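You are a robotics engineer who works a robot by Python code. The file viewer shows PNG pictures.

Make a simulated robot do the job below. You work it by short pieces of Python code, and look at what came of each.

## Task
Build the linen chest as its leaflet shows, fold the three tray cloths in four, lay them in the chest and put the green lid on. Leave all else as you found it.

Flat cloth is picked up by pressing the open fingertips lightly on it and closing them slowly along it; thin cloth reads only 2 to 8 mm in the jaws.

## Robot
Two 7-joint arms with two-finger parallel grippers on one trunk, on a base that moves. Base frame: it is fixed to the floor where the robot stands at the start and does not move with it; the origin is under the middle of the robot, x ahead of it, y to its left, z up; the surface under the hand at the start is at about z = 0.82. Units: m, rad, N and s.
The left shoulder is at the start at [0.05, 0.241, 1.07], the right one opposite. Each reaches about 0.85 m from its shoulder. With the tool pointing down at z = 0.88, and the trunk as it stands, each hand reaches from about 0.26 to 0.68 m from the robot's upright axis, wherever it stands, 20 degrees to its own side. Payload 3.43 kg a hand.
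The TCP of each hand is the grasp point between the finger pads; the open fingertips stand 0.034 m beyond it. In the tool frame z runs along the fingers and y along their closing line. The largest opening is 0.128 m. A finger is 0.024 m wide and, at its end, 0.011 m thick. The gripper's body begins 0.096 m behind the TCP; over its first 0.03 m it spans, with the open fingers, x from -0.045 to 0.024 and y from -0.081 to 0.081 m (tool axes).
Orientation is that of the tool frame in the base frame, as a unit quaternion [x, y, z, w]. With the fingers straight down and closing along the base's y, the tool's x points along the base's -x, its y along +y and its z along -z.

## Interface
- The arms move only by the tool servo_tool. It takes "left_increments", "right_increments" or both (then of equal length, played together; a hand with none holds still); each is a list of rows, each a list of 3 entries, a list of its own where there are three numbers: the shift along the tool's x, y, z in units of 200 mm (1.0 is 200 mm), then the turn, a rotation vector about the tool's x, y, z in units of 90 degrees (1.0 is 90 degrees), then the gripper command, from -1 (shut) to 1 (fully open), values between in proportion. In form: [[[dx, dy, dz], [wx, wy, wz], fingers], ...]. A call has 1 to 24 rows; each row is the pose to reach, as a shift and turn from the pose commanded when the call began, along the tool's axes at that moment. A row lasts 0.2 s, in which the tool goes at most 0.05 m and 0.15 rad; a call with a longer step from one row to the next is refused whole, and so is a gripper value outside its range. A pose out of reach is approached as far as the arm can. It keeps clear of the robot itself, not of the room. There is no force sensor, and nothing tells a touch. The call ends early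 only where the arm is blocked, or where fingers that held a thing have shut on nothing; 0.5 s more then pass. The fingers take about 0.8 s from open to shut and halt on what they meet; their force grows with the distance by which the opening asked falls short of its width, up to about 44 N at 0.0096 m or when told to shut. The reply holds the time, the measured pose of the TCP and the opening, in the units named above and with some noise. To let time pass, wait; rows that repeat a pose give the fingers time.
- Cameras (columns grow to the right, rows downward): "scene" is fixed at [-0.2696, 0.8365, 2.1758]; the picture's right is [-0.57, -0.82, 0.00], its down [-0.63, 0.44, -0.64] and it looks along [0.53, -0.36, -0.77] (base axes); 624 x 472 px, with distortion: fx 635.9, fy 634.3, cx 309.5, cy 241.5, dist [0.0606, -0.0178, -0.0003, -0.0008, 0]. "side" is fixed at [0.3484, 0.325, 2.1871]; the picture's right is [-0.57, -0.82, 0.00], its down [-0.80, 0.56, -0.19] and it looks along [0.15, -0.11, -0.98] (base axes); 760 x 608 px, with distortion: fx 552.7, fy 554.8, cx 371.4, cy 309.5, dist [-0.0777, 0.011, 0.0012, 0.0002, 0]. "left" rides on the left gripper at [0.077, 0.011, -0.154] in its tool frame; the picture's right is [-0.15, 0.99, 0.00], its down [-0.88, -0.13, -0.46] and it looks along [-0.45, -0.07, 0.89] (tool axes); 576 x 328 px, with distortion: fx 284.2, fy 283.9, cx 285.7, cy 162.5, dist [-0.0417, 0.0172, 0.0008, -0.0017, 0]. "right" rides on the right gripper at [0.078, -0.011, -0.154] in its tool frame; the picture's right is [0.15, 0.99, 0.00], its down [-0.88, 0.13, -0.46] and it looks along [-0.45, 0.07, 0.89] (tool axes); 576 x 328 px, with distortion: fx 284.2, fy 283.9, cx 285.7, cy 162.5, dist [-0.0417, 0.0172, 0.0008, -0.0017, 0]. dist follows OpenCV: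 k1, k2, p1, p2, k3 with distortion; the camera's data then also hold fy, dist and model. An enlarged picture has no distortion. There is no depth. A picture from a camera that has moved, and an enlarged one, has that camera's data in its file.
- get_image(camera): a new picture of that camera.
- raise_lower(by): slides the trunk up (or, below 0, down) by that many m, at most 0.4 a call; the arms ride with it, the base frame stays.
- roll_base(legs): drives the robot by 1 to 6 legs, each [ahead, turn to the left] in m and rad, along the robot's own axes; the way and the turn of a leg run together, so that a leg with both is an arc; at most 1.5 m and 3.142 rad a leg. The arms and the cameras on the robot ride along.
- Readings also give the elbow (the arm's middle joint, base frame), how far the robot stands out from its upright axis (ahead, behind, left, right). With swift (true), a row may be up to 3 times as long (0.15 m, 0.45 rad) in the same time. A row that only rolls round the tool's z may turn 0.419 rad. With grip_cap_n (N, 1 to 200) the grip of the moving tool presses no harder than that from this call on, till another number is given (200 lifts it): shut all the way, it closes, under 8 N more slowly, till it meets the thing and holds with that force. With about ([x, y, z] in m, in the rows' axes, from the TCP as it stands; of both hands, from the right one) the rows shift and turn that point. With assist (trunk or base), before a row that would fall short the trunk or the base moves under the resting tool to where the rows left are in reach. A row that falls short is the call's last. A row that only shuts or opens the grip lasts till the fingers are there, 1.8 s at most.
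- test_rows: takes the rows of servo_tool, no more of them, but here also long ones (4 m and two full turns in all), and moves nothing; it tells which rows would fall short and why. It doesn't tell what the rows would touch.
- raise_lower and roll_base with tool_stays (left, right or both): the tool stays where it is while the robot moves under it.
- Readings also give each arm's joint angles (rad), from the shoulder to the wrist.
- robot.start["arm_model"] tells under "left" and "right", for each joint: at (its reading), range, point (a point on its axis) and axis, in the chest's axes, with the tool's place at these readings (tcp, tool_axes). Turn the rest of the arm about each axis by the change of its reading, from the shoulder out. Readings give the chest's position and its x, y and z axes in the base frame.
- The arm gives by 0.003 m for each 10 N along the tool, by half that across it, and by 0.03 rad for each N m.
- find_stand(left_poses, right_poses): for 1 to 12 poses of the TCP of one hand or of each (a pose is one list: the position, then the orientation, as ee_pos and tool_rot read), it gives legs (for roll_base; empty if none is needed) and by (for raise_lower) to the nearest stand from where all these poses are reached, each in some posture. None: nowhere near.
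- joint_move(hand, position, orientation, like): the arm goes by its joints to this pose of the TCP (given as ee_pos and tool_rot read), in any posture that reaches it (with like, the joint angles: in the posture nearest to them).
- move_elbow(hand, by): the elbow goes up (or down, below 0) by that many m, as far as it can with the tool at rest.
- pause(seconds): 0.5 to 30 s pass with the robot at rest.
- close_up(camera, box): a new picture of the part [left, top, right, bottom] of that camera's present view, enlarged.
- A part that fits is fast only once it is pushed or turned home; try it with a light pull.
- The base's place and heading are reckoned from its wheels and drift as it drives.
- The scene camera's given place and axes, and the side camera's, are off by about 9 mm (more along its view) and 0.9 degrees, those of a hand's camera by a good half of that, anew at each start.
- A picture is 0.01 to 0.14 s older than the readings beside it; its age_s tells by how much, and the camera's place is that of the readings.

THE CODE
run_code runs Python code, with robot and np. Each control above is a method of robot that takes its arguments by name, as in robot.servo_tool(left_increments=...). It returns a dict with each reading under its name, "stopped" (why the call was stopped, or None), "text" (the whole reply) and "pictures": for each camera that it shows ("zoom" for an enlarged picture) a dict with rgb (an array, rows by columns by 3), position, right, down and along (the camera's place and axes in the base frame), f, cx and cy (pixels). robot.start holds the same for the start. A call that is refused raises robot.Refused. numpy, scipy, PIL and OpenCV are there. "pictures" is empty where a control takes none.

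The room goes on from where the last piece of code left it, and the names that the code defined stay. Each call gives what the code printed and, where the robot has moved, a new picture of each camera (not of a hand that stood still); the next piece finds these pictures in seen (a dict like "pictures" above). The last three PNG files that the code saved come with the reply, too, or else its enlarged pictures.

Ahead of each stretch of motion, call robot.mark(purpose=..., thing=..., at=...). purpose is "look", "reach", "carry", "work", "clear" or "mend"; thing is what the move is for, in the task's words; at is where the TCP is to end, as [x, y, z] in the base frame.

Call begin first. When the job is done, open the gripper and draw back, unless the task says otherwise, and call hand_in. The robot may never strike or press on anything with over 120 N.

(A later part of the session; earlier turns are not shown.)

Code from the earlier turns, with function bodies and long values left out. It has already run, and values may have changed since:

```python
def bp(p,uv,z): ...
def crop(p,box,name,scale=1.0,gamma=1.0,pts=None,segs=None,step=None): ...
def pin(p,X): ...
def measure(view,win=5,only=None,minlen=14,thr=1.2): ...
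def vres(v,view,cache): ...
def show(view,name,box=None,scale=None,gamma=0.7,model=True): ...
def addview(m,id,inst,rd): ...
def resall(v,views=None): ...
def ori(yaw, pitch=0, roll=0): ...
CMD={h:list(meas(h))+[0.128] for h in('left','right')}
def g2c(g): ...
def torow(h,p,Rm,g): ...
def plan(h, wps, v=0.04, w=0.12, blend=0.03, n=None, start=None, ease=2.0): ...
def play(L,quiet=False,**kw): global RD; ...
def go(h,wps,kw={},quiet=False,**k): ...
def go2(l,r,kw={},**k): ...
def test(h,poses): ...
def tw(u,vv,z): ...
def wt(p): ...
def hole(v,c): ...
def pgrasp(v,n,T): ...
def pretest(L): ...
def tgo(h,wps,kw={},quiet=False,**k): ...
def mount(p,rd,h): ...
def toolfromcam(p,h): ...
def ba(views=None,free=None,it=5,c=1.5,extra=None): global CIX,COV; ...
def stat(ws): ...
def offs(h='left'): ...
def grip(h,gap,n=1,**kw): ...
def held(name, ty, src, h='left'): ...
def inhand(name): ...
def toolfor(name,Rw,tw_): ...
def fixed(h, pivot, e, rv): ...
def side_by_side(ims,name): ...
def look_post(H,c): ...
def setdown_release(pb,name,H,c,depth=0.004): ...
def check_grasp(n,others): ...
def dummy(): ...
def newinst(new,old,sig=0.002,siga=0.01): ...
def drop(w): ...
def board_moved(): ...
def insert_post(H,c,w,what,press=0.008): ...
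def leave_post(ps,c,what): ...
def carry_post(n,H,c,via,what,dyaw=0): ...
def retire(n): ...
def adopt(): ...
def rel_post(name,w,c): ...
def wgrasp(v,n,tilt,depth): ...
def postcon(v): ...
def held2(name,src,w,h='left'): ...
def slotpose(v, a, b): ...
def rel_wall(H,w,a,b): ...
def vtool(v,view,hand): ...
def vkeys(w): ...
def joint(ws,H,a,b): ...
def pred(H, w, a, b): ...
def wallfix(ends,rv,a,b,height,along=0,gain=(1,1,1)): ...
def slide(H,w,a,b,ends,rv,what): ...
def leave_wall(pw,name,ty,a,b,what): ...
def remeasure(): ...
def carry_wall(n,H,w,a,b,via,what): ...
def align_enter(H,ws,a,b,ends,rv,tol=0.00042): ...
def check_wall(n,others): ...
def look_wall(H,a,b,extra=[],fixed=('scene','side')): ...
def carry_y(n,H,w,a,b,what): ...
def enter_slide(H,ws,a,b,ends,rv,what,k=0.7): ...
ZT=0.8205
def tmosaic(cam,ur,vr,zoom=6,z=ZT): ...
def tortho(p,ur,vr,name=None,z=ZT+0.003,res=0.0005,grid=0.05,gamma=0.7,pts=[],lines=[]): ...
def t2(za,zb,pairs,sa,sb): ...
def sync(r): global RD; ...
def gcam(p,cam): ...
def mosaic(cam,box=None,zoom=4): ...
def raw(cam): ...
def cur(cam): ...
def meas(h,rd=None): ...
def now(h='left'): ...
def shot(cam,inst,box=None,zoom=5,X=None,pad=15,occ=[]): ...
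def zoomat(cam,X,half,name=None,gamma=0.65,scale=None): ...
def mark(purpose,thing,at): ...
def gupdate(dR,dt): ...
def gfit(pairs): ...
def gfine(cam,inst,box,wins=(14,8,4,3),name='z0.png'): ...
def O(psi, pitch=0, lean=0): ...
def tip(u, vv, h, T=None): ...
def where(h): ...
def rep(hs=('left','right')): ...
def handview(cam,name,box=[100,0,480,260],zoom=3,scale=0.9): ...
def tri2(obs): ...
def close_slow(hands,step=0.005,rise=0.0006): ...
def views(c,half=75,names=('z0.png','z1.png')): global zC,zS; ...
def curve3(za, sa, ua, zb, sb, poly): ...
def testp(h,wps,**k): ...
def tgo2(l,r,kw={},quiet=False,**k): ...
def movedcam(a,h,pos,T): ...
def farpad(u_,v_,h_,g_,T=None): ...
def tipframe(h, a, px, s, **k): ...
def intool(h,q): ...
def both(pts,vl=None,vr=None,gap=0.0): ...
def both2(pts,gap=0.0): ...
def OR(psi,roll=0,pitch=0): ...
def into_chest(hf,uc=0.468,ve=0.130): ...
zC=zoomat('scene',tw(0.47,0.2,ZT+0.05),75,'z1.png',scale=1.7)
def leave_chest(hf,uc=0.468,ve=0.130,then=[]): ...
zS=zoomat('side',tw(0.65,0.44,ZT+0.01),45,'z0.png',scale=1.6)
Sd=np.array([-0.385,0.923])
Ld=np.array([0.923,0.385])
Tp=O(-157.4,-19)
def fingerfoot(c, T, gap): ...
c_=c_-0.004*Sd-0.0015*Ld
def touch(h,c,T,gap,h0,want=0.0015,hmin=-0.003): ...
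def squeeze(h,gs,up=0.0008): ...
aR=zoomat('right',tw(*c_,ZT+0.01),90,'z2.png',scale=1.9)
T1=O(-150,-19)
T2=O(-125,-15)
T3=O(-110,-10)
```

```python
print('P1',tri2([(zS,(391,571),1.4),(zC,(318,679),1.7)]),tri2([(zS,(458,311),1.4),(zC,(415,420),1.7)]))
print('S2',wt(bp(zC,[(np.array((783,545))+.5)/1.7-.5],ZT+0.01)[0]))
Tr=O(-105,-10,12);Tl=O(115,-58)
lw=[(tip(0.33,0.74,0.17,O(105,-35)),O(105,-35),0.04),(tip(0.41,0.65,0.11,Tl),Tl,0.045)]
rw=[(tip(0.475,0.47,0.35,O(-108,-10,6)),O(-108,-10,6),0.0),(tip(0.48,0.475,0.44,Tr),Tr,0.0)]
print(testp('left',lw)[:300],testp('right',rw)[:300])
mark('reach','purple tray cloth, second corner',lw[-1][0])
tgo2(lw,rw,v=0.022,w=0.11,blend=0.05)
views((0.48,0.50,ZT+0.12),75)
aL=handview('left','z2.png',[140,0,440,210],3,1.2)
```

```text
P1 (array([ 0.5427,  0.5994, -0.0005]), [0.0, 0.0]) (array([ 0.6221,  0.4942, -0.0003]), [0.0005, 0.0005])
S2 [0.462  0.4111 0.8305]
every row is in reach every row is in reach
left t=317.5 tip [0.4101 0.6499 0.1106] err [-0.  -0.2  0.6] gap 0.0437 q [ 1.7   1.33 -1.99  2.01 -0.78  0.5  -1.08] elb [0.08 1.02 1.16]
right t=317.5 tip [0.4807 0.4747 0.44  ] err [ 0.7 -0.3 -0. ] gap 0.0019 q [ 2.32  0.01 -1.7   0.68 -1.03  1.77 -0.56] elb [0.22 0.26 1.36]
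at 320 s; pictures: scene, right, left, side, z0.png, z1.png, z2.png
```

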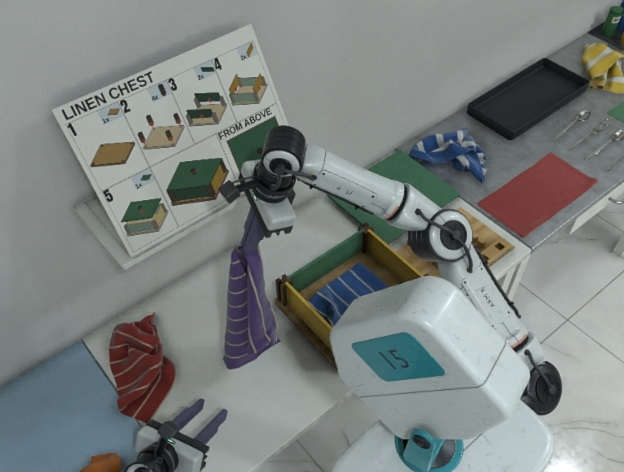

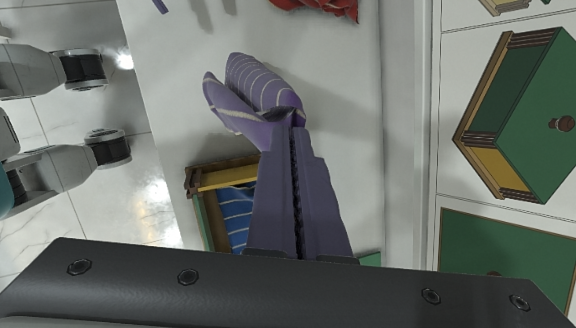

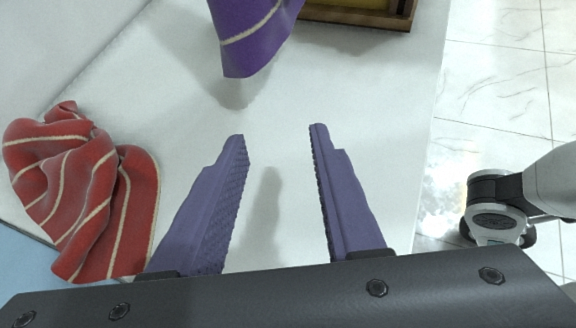

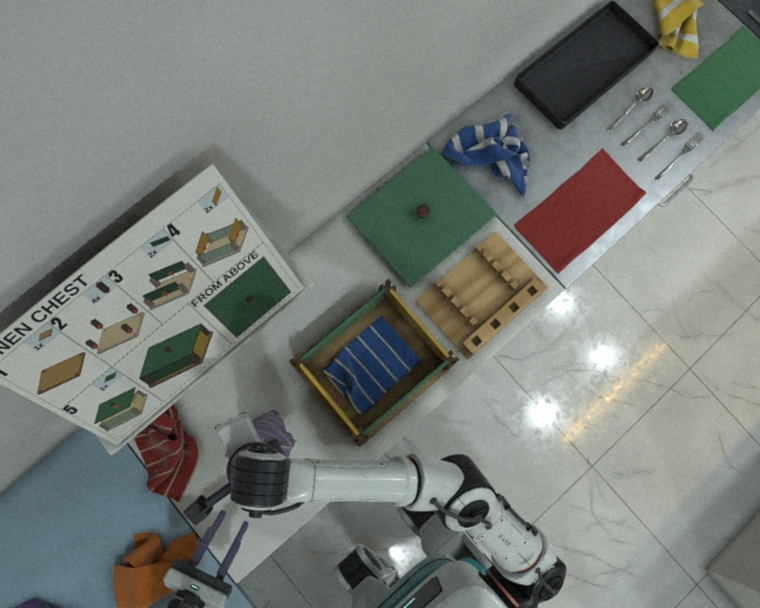

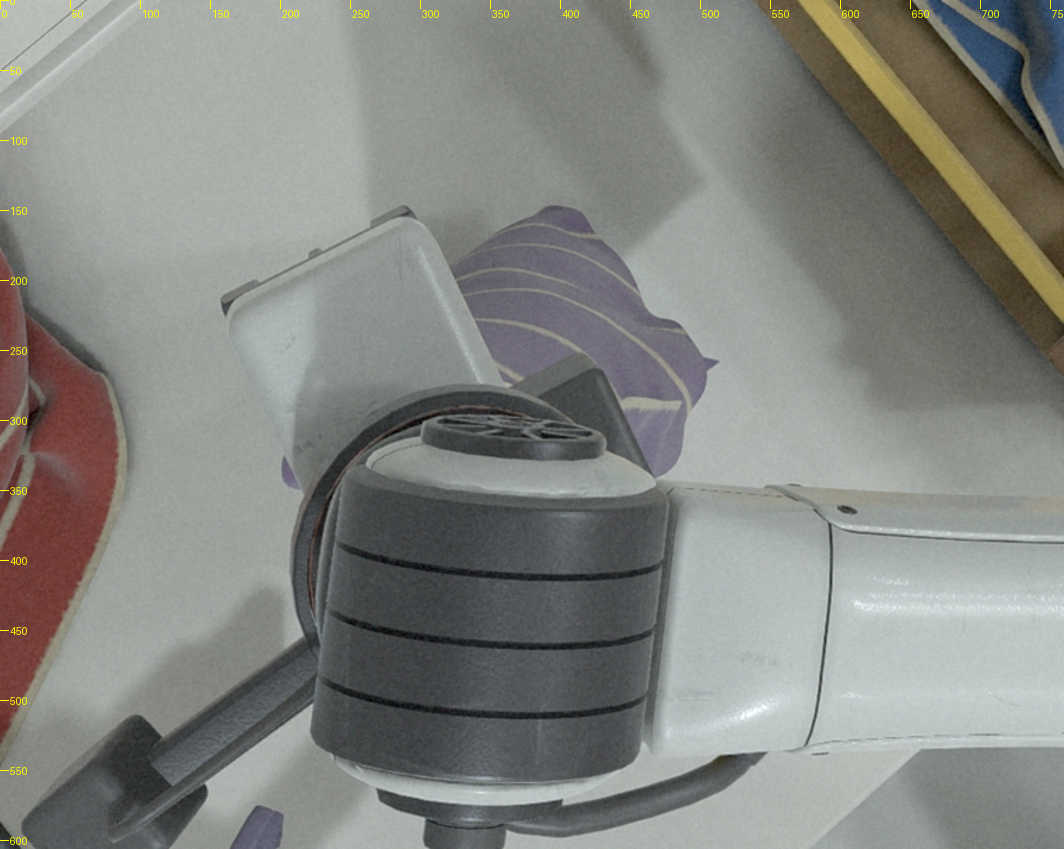

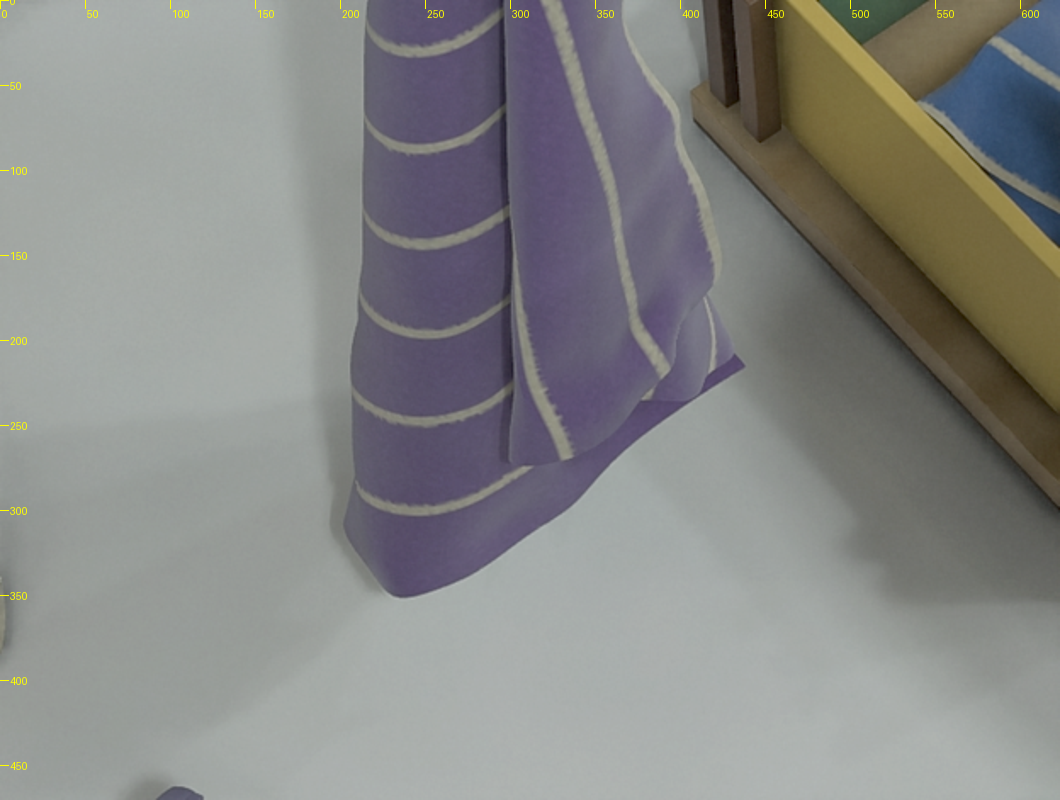

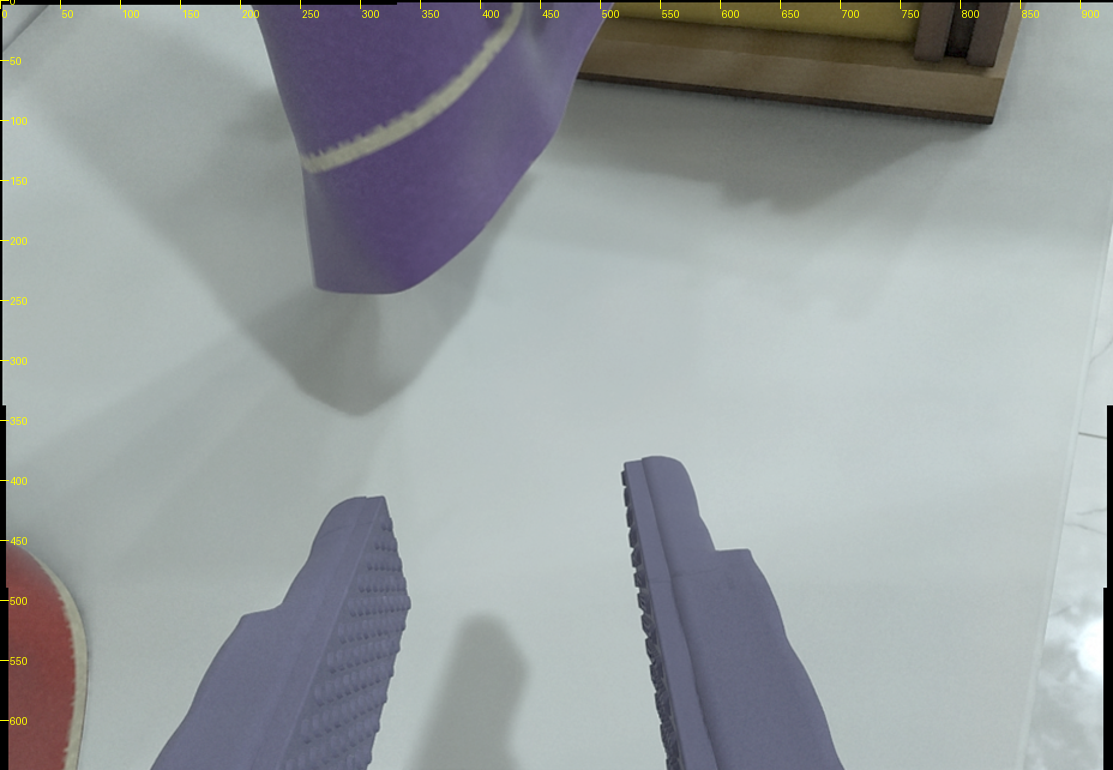

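```python
zC=zoomat('scene',tw(0.48,0.48,ZT+0.25),95,'z1.png',scale=2.0)
aR=handview('right','z2.png',[190,40,330,160],6,1.2)
aL=zoomat('left',tw(0.48,0.52,ZT+0.08),90,'z0.png',scale=1.9)
```

```text
at 320 s; pictures: z1.png, z2.png, z0.png
```

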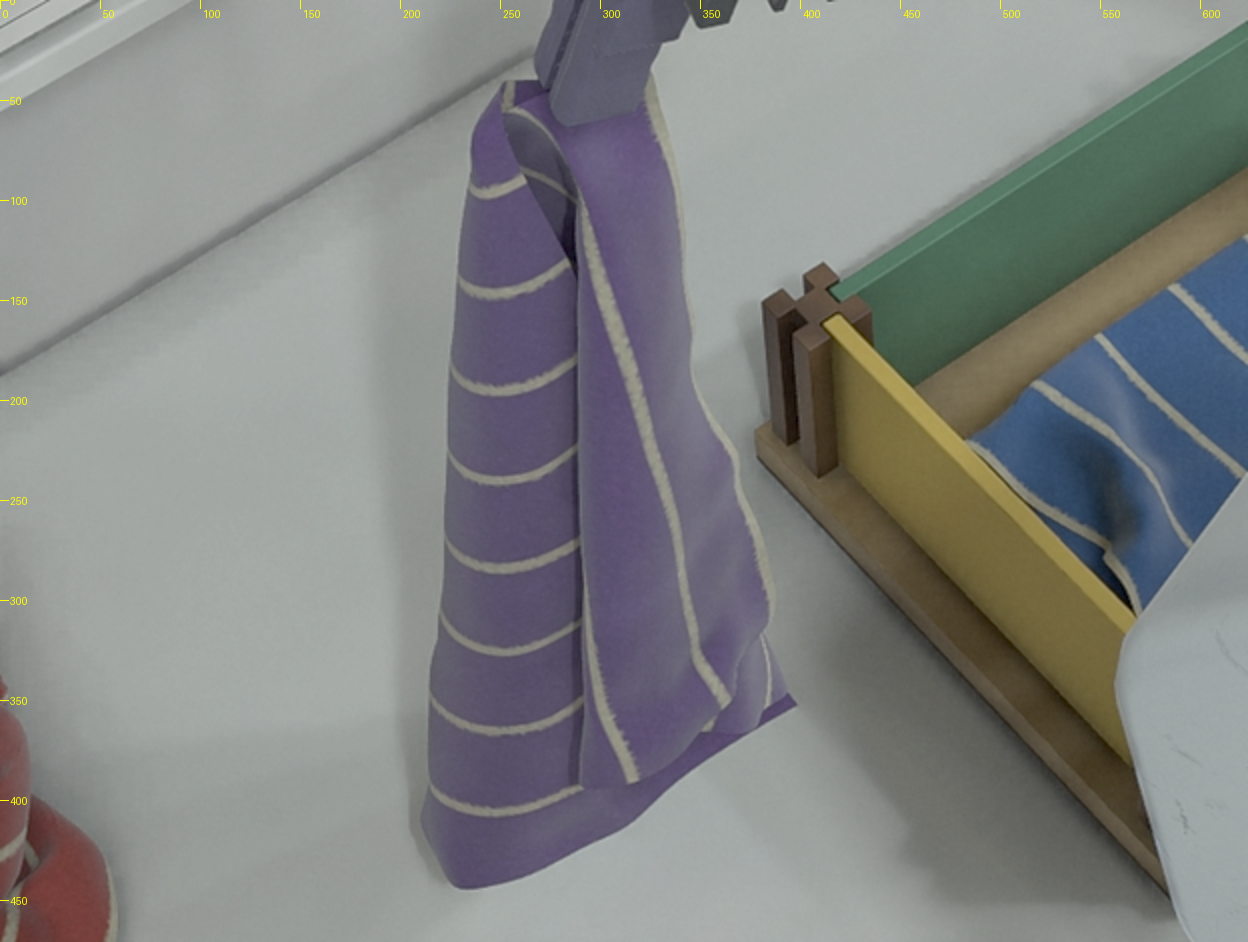

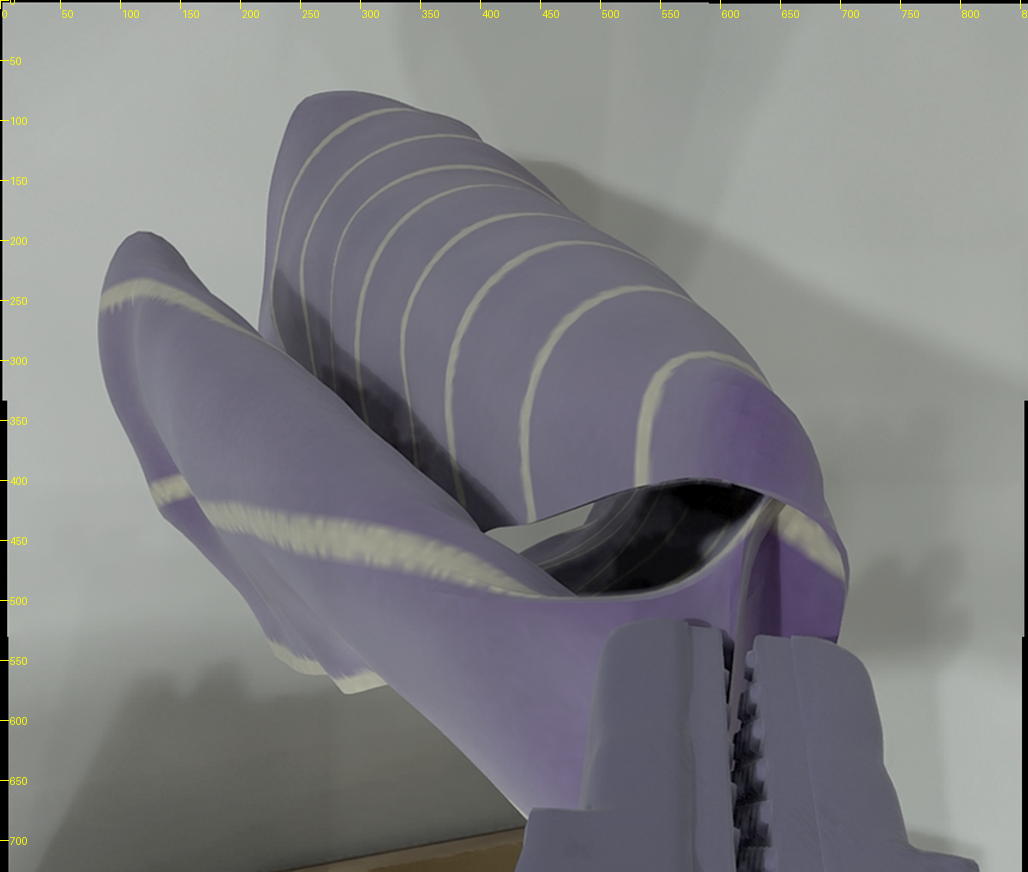

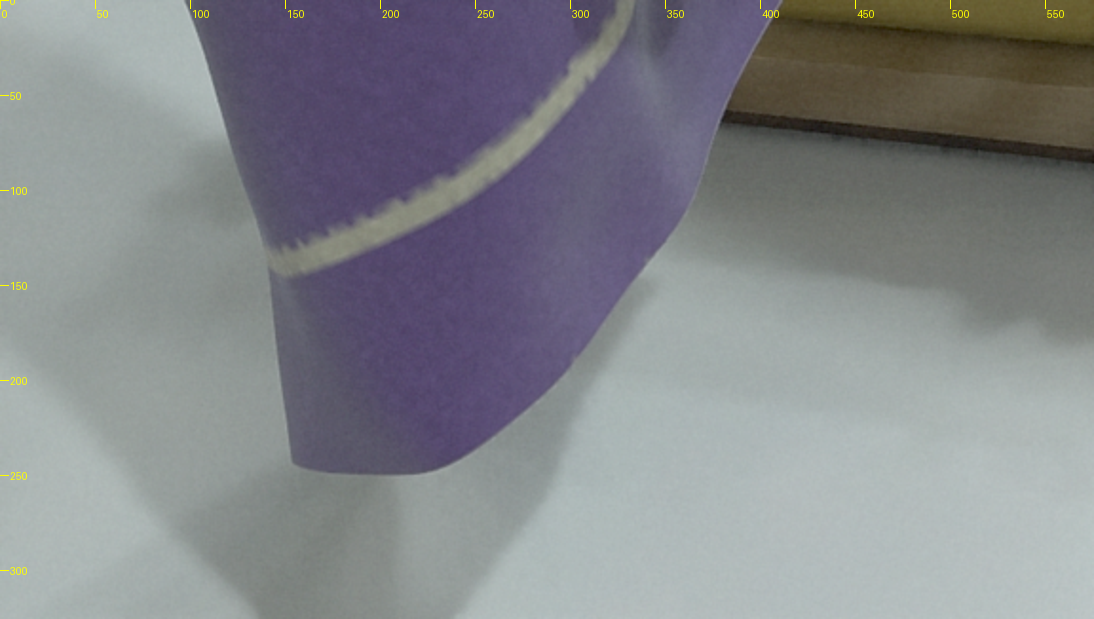

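```python
mark('work','purple tray cloth',tip(0.42,0.455,0.49,O(-250)))
sync(robot.raise_lower(by=0.06))
for h in('left','right'): print(where(h))
rw=[(tip(0.45,0.465,0.49,O(-140,-6,6)),O(-140,-6,6),0.0),(tip(0.425,0.455,0.485,O(-190,-2,2)),O(-190,-2,2),0.0),(tip(0.42,0.455,0.485,O(-250,0,0)),O(-250,0,0),0.0)]
print(testp('right',rw,w=0.11)[:500])
```

```text
None [-0.0895, 0.4693, 0.098] [-0.0902, 0.47, 1.2143] [0.58, 0.28, 0.6, 0.29]
left t=320.8 tip [0.41   0.6495 0.1701] err [0. 0. 0.] gap 0.0437 q [ 1.71  1.33 -2.    2.01 -0.78  0.5  -1.08] elb [0.08 1.02 1.22]
right t=320.8 tip [0.4807 0.4745 0.4992] err [0. 0. 0.] gap 0.0019 q [ 2.33  0.02 -1.7   0.69 -1.02  1.77 -0.56] elb [0.22 0.26 1.42]
[0.41   0.6495 0.1701]
[0.4807 0.4745 0.4992]
every row is in reach
at 321 s; pictures: scene, right, left, side
```

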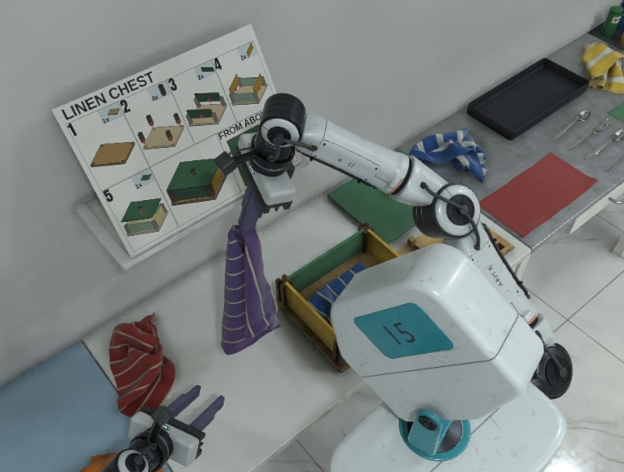

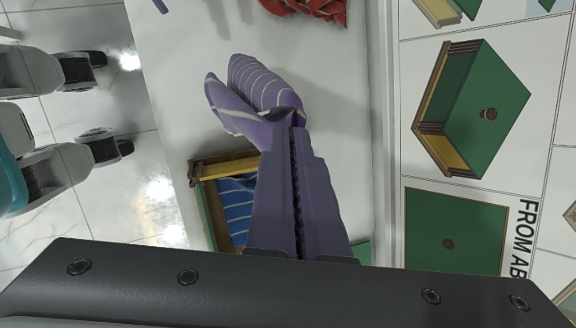

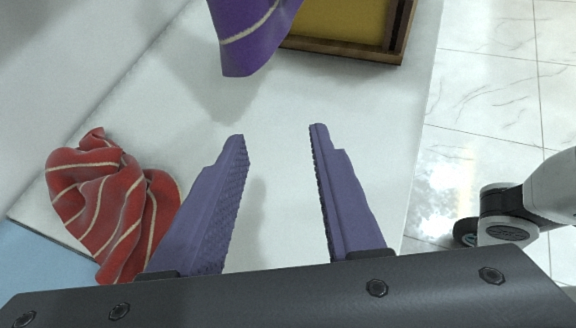

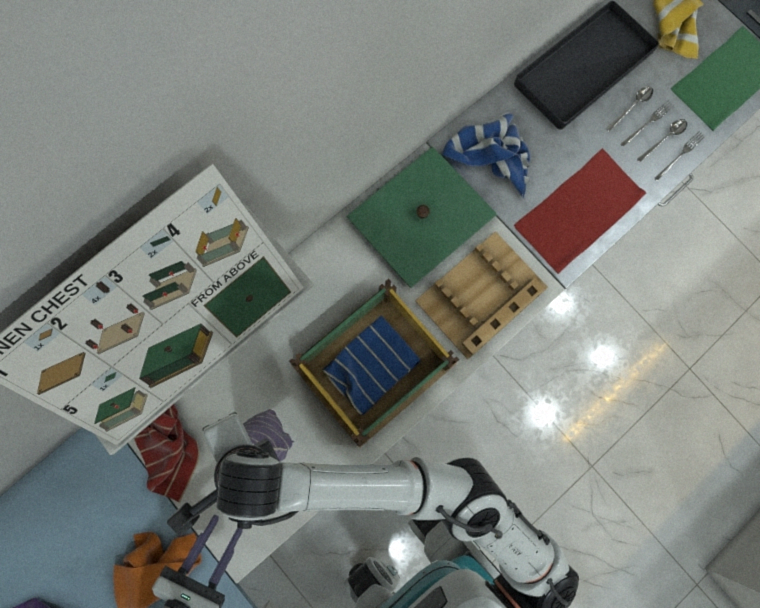

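```python
tgo('right',rw,w=0.11,v=0.03,blend=0.03)
views((0.43,0.47,ZT+0.17),75)
aL=zoomat('left',tw(0.43,0.48,ZT+0.13),130,'z2.png',scale=1.9)
```

```text
right t=328.4 tip [0.4199 0.4559 0.4857] err [-0.2  1.   0.7] gap 0.0019 q [ 2.38 -0.13 -2.01  0.52 -0.71  2.03  1.89] elb [0.21 0.3  1.43]
at 331 s; pictures: scene, right, side, z0.png, z1.png, z2.png
```

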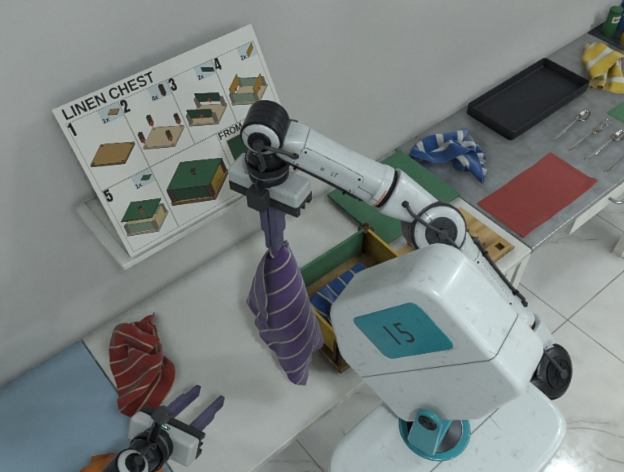

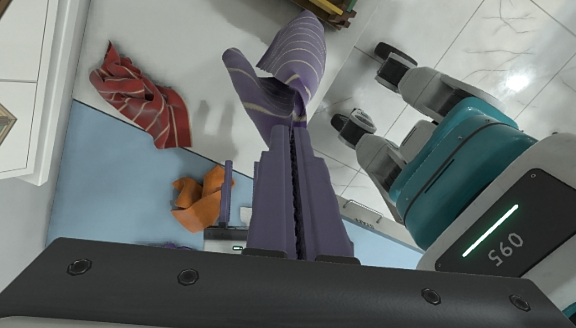

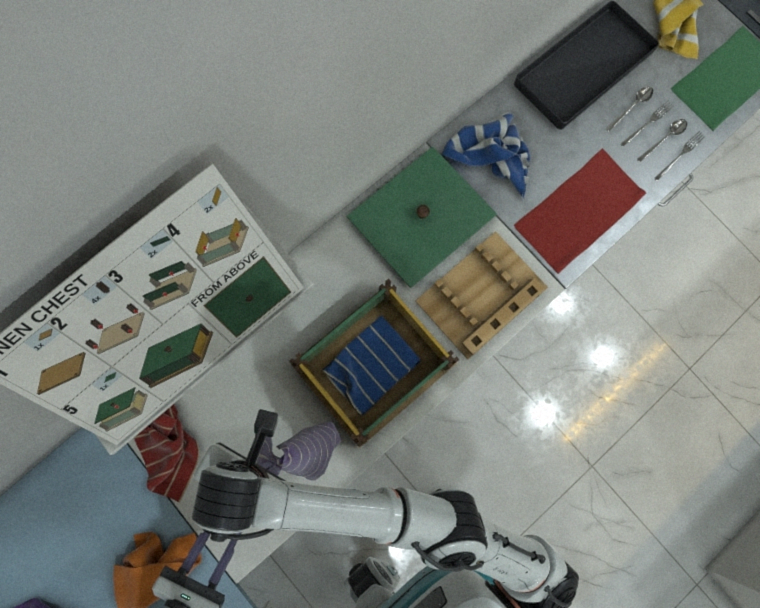

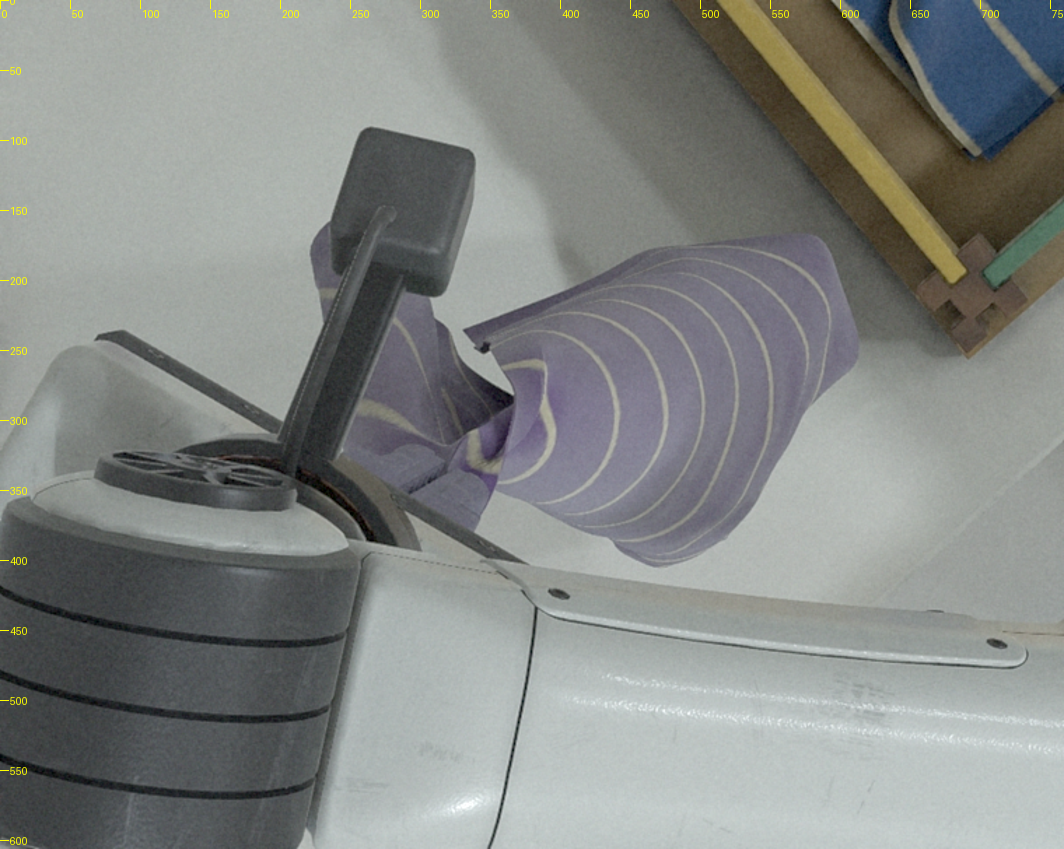

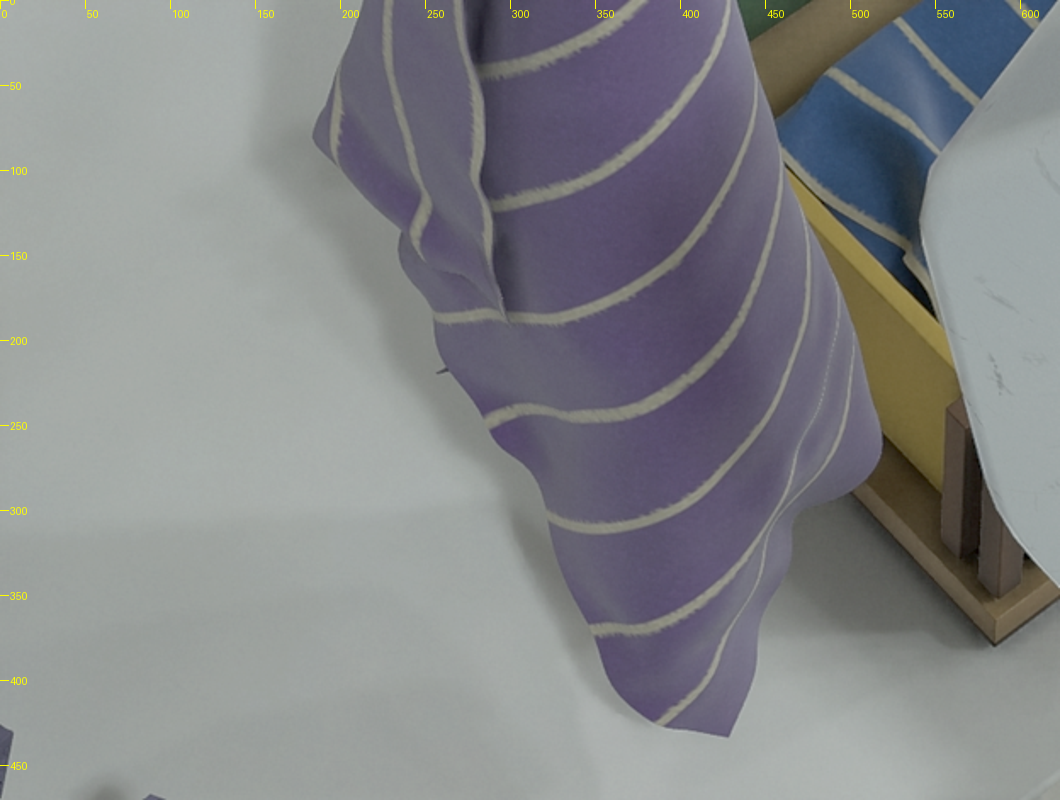

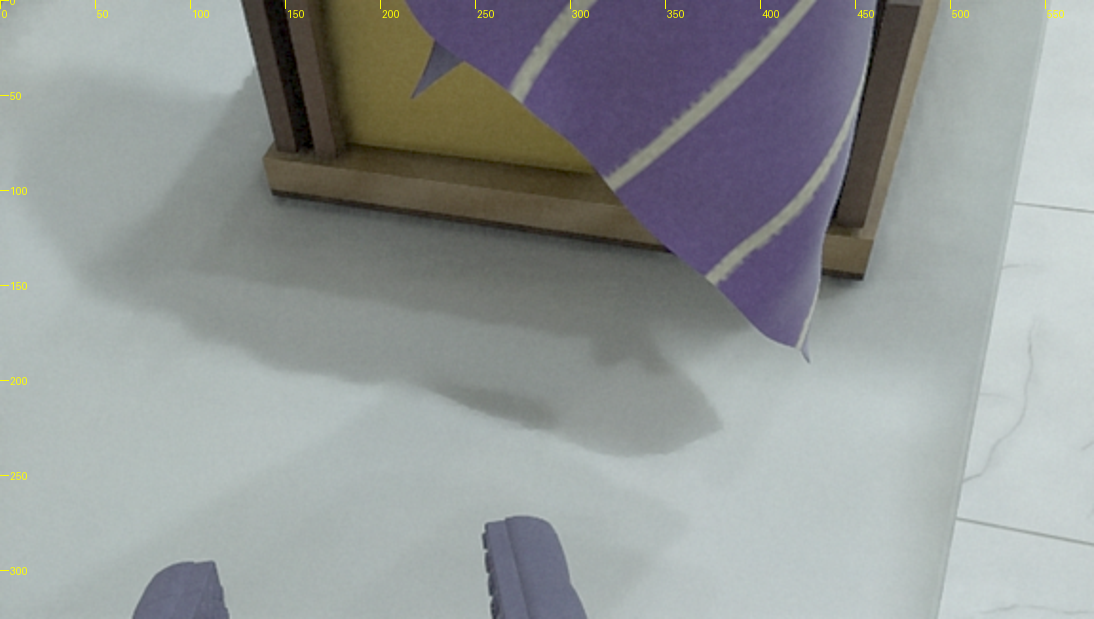

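```python
print(tri2([(zS,(463,329),1.4),(zC,(436,372),1.7),(aL,(412,98),1.9)]))
views((0.44,0.46,ZT+0.15),55)
aR=zoomat('right',tw(0.43,0.45,ZT+0.2),90,'z2.png',scale=1.9)
aL=zoomat('left',tw(0.43,0.48,ZT+0.13),130,None)
```

```text
(array([0.471 , 0.4754, 0.1415]), [0.0015, 0.0017, 0.0028])
at 331 s; pictures: z0.png, z1.png, z2.png
```

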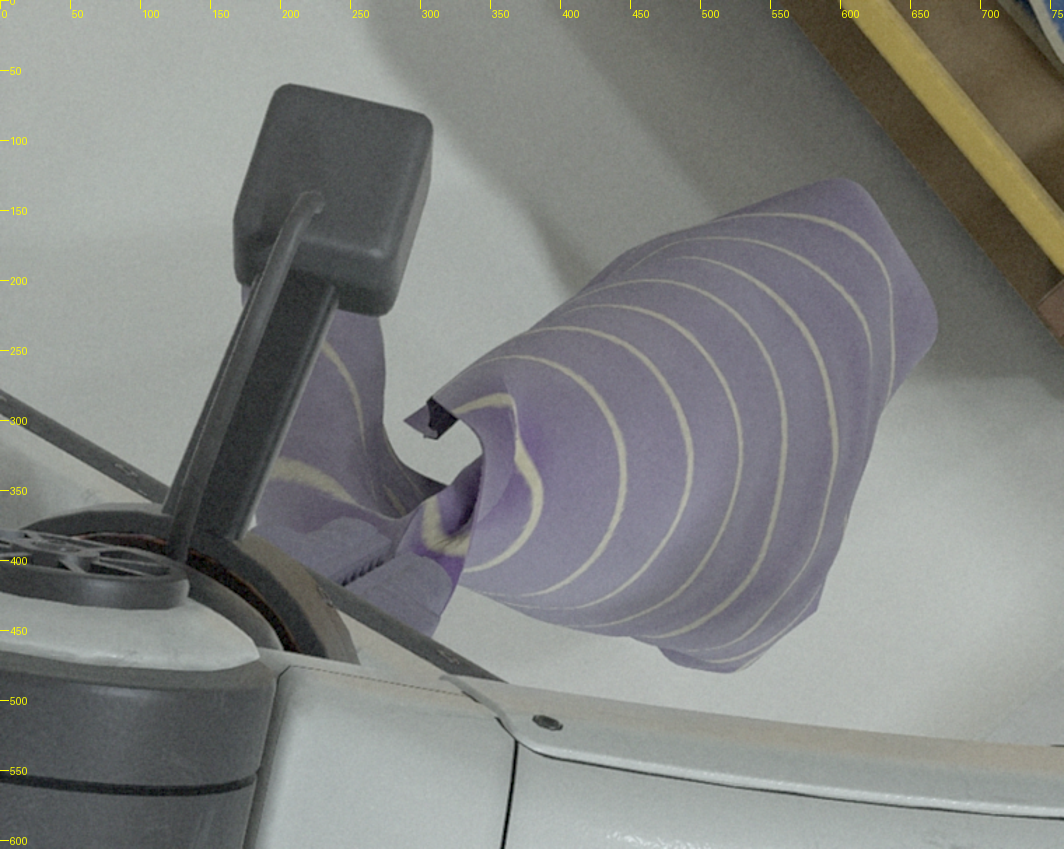

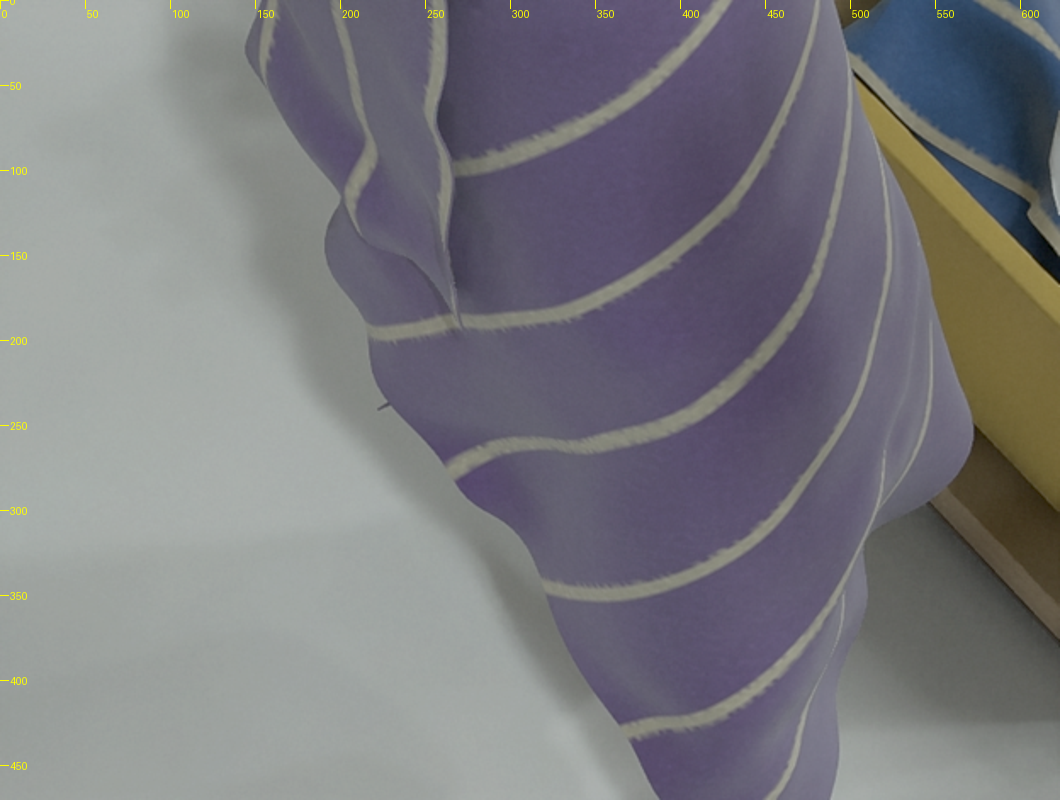

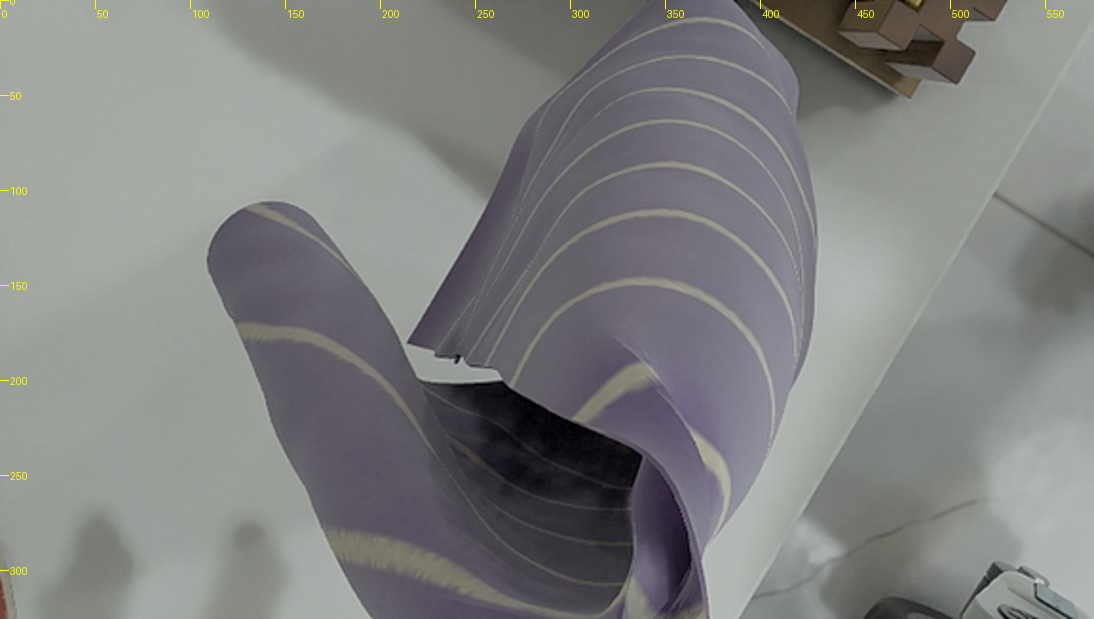

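```python
crop(aL,[0,0,576,328],'z0.png',1.9,0.65)
P1,e=tri2([(zS,(403,421),1.4),(zC,(377,409),1.7),(aR,(408,344),1.9)]);print(P1,e)
for u_ in [(430,305),(460,258),(495,190),(530,120)]:
    print(u_,curve3(aR,1.9,u_,zS,1.4,[(403,421),(440,392),(520,340),(570,305),(625,252),(700,220),(800,185)])[:2])
for u_ in [(370,332),(450,472),(545,590),(622,732)]:
    print(u_,curve3(zC,1.7,u_,aL,1.9,[(300,-120),(405,0),(450,50),(520,100),(580,155),(610,190),(710,283),(765,335),(800,348)])[:2])
```

```text
[0.4614 0.486  0.1469] [0.0012, 0.0014, 0.0026]
(430, 305) (array([0.4585, 0.4637, 0.1924]), 0.0)
(460, 258) (array([0.4566, 0.4496, 0.1901]), 0.0001)
(495, 190) (array([0.4557, 0.4321, 0.1671]), 0.0001)
(530, 120) (array([0.4554, 0.4111, 0.1801]), 0.0)
(370, 332) (array([0.4636, 0.4855, 0.1765]), 0.0001)
(450, 472) (array([0.4353, 0.4862, 0.1534]), 0.0)
(545, 590) (array([0.4118, 0.4792, 0.1242]), 0.0)
(622, 732) (array([0.383 , 0.4807, 0.1002]), 0.0001)
at 331 s; pictures: z0.png
```

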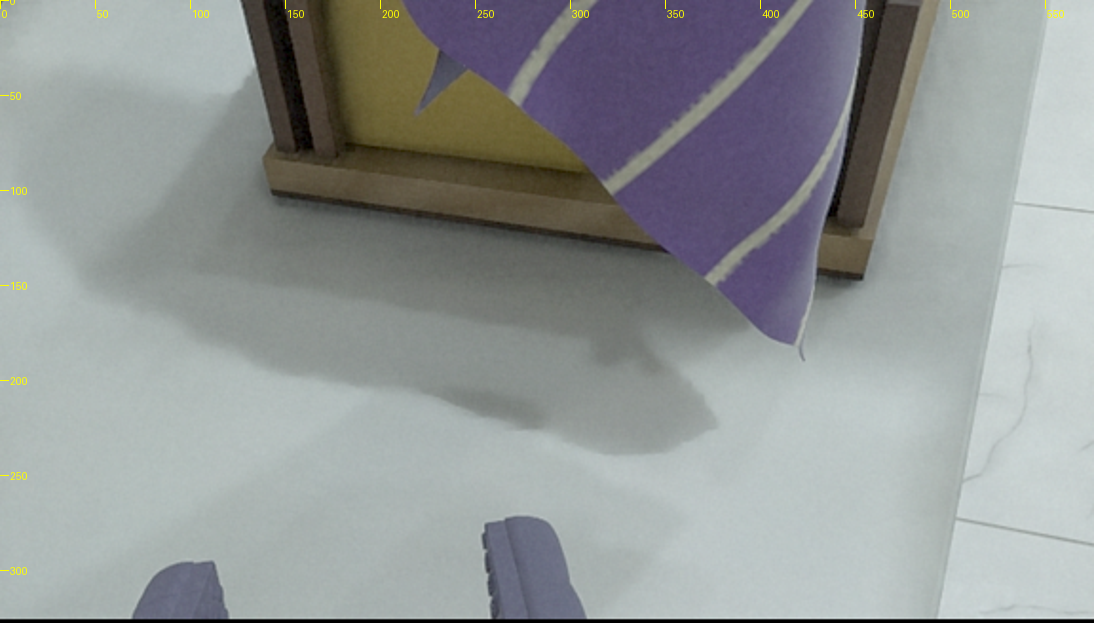

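```python
Tl=O(84,-72);f=wt(Tl[:,2]);P1=np.array([0.464,0.483,0.143])
pre=P1+[0,0,-0.004]-0.03*f
mark('reach','purple tray cloth, second corner',tip(*(P1+0.03*f),Tl))
Tm=O(95,-68)
tgo('left',[(tip(0.46,0.58,0.165,Tm),Tm,0.036),(tip(*pre,Tl),Tl,0.036,0.7)],v=0.03,blend=0.03)
views((0.46,0.48,ZT+0.15),36)
aL=zoomat('left',tw(0.46,0.48,ZT+0.15),90,'z2.png',scale=1.9)
```

```text
left t=334.3 tip [0.4671 0.5125 0.1491] err [0.1 1.1 0.7] gap 0.0367 q [ 1.32  0.64 -1.68  1.15 -0.28  1.08 -1.77] elb [0.24 0.9  1.15]
at 334 s; pictures: scene, left, side, z0.png, z1.png, z2.png
```

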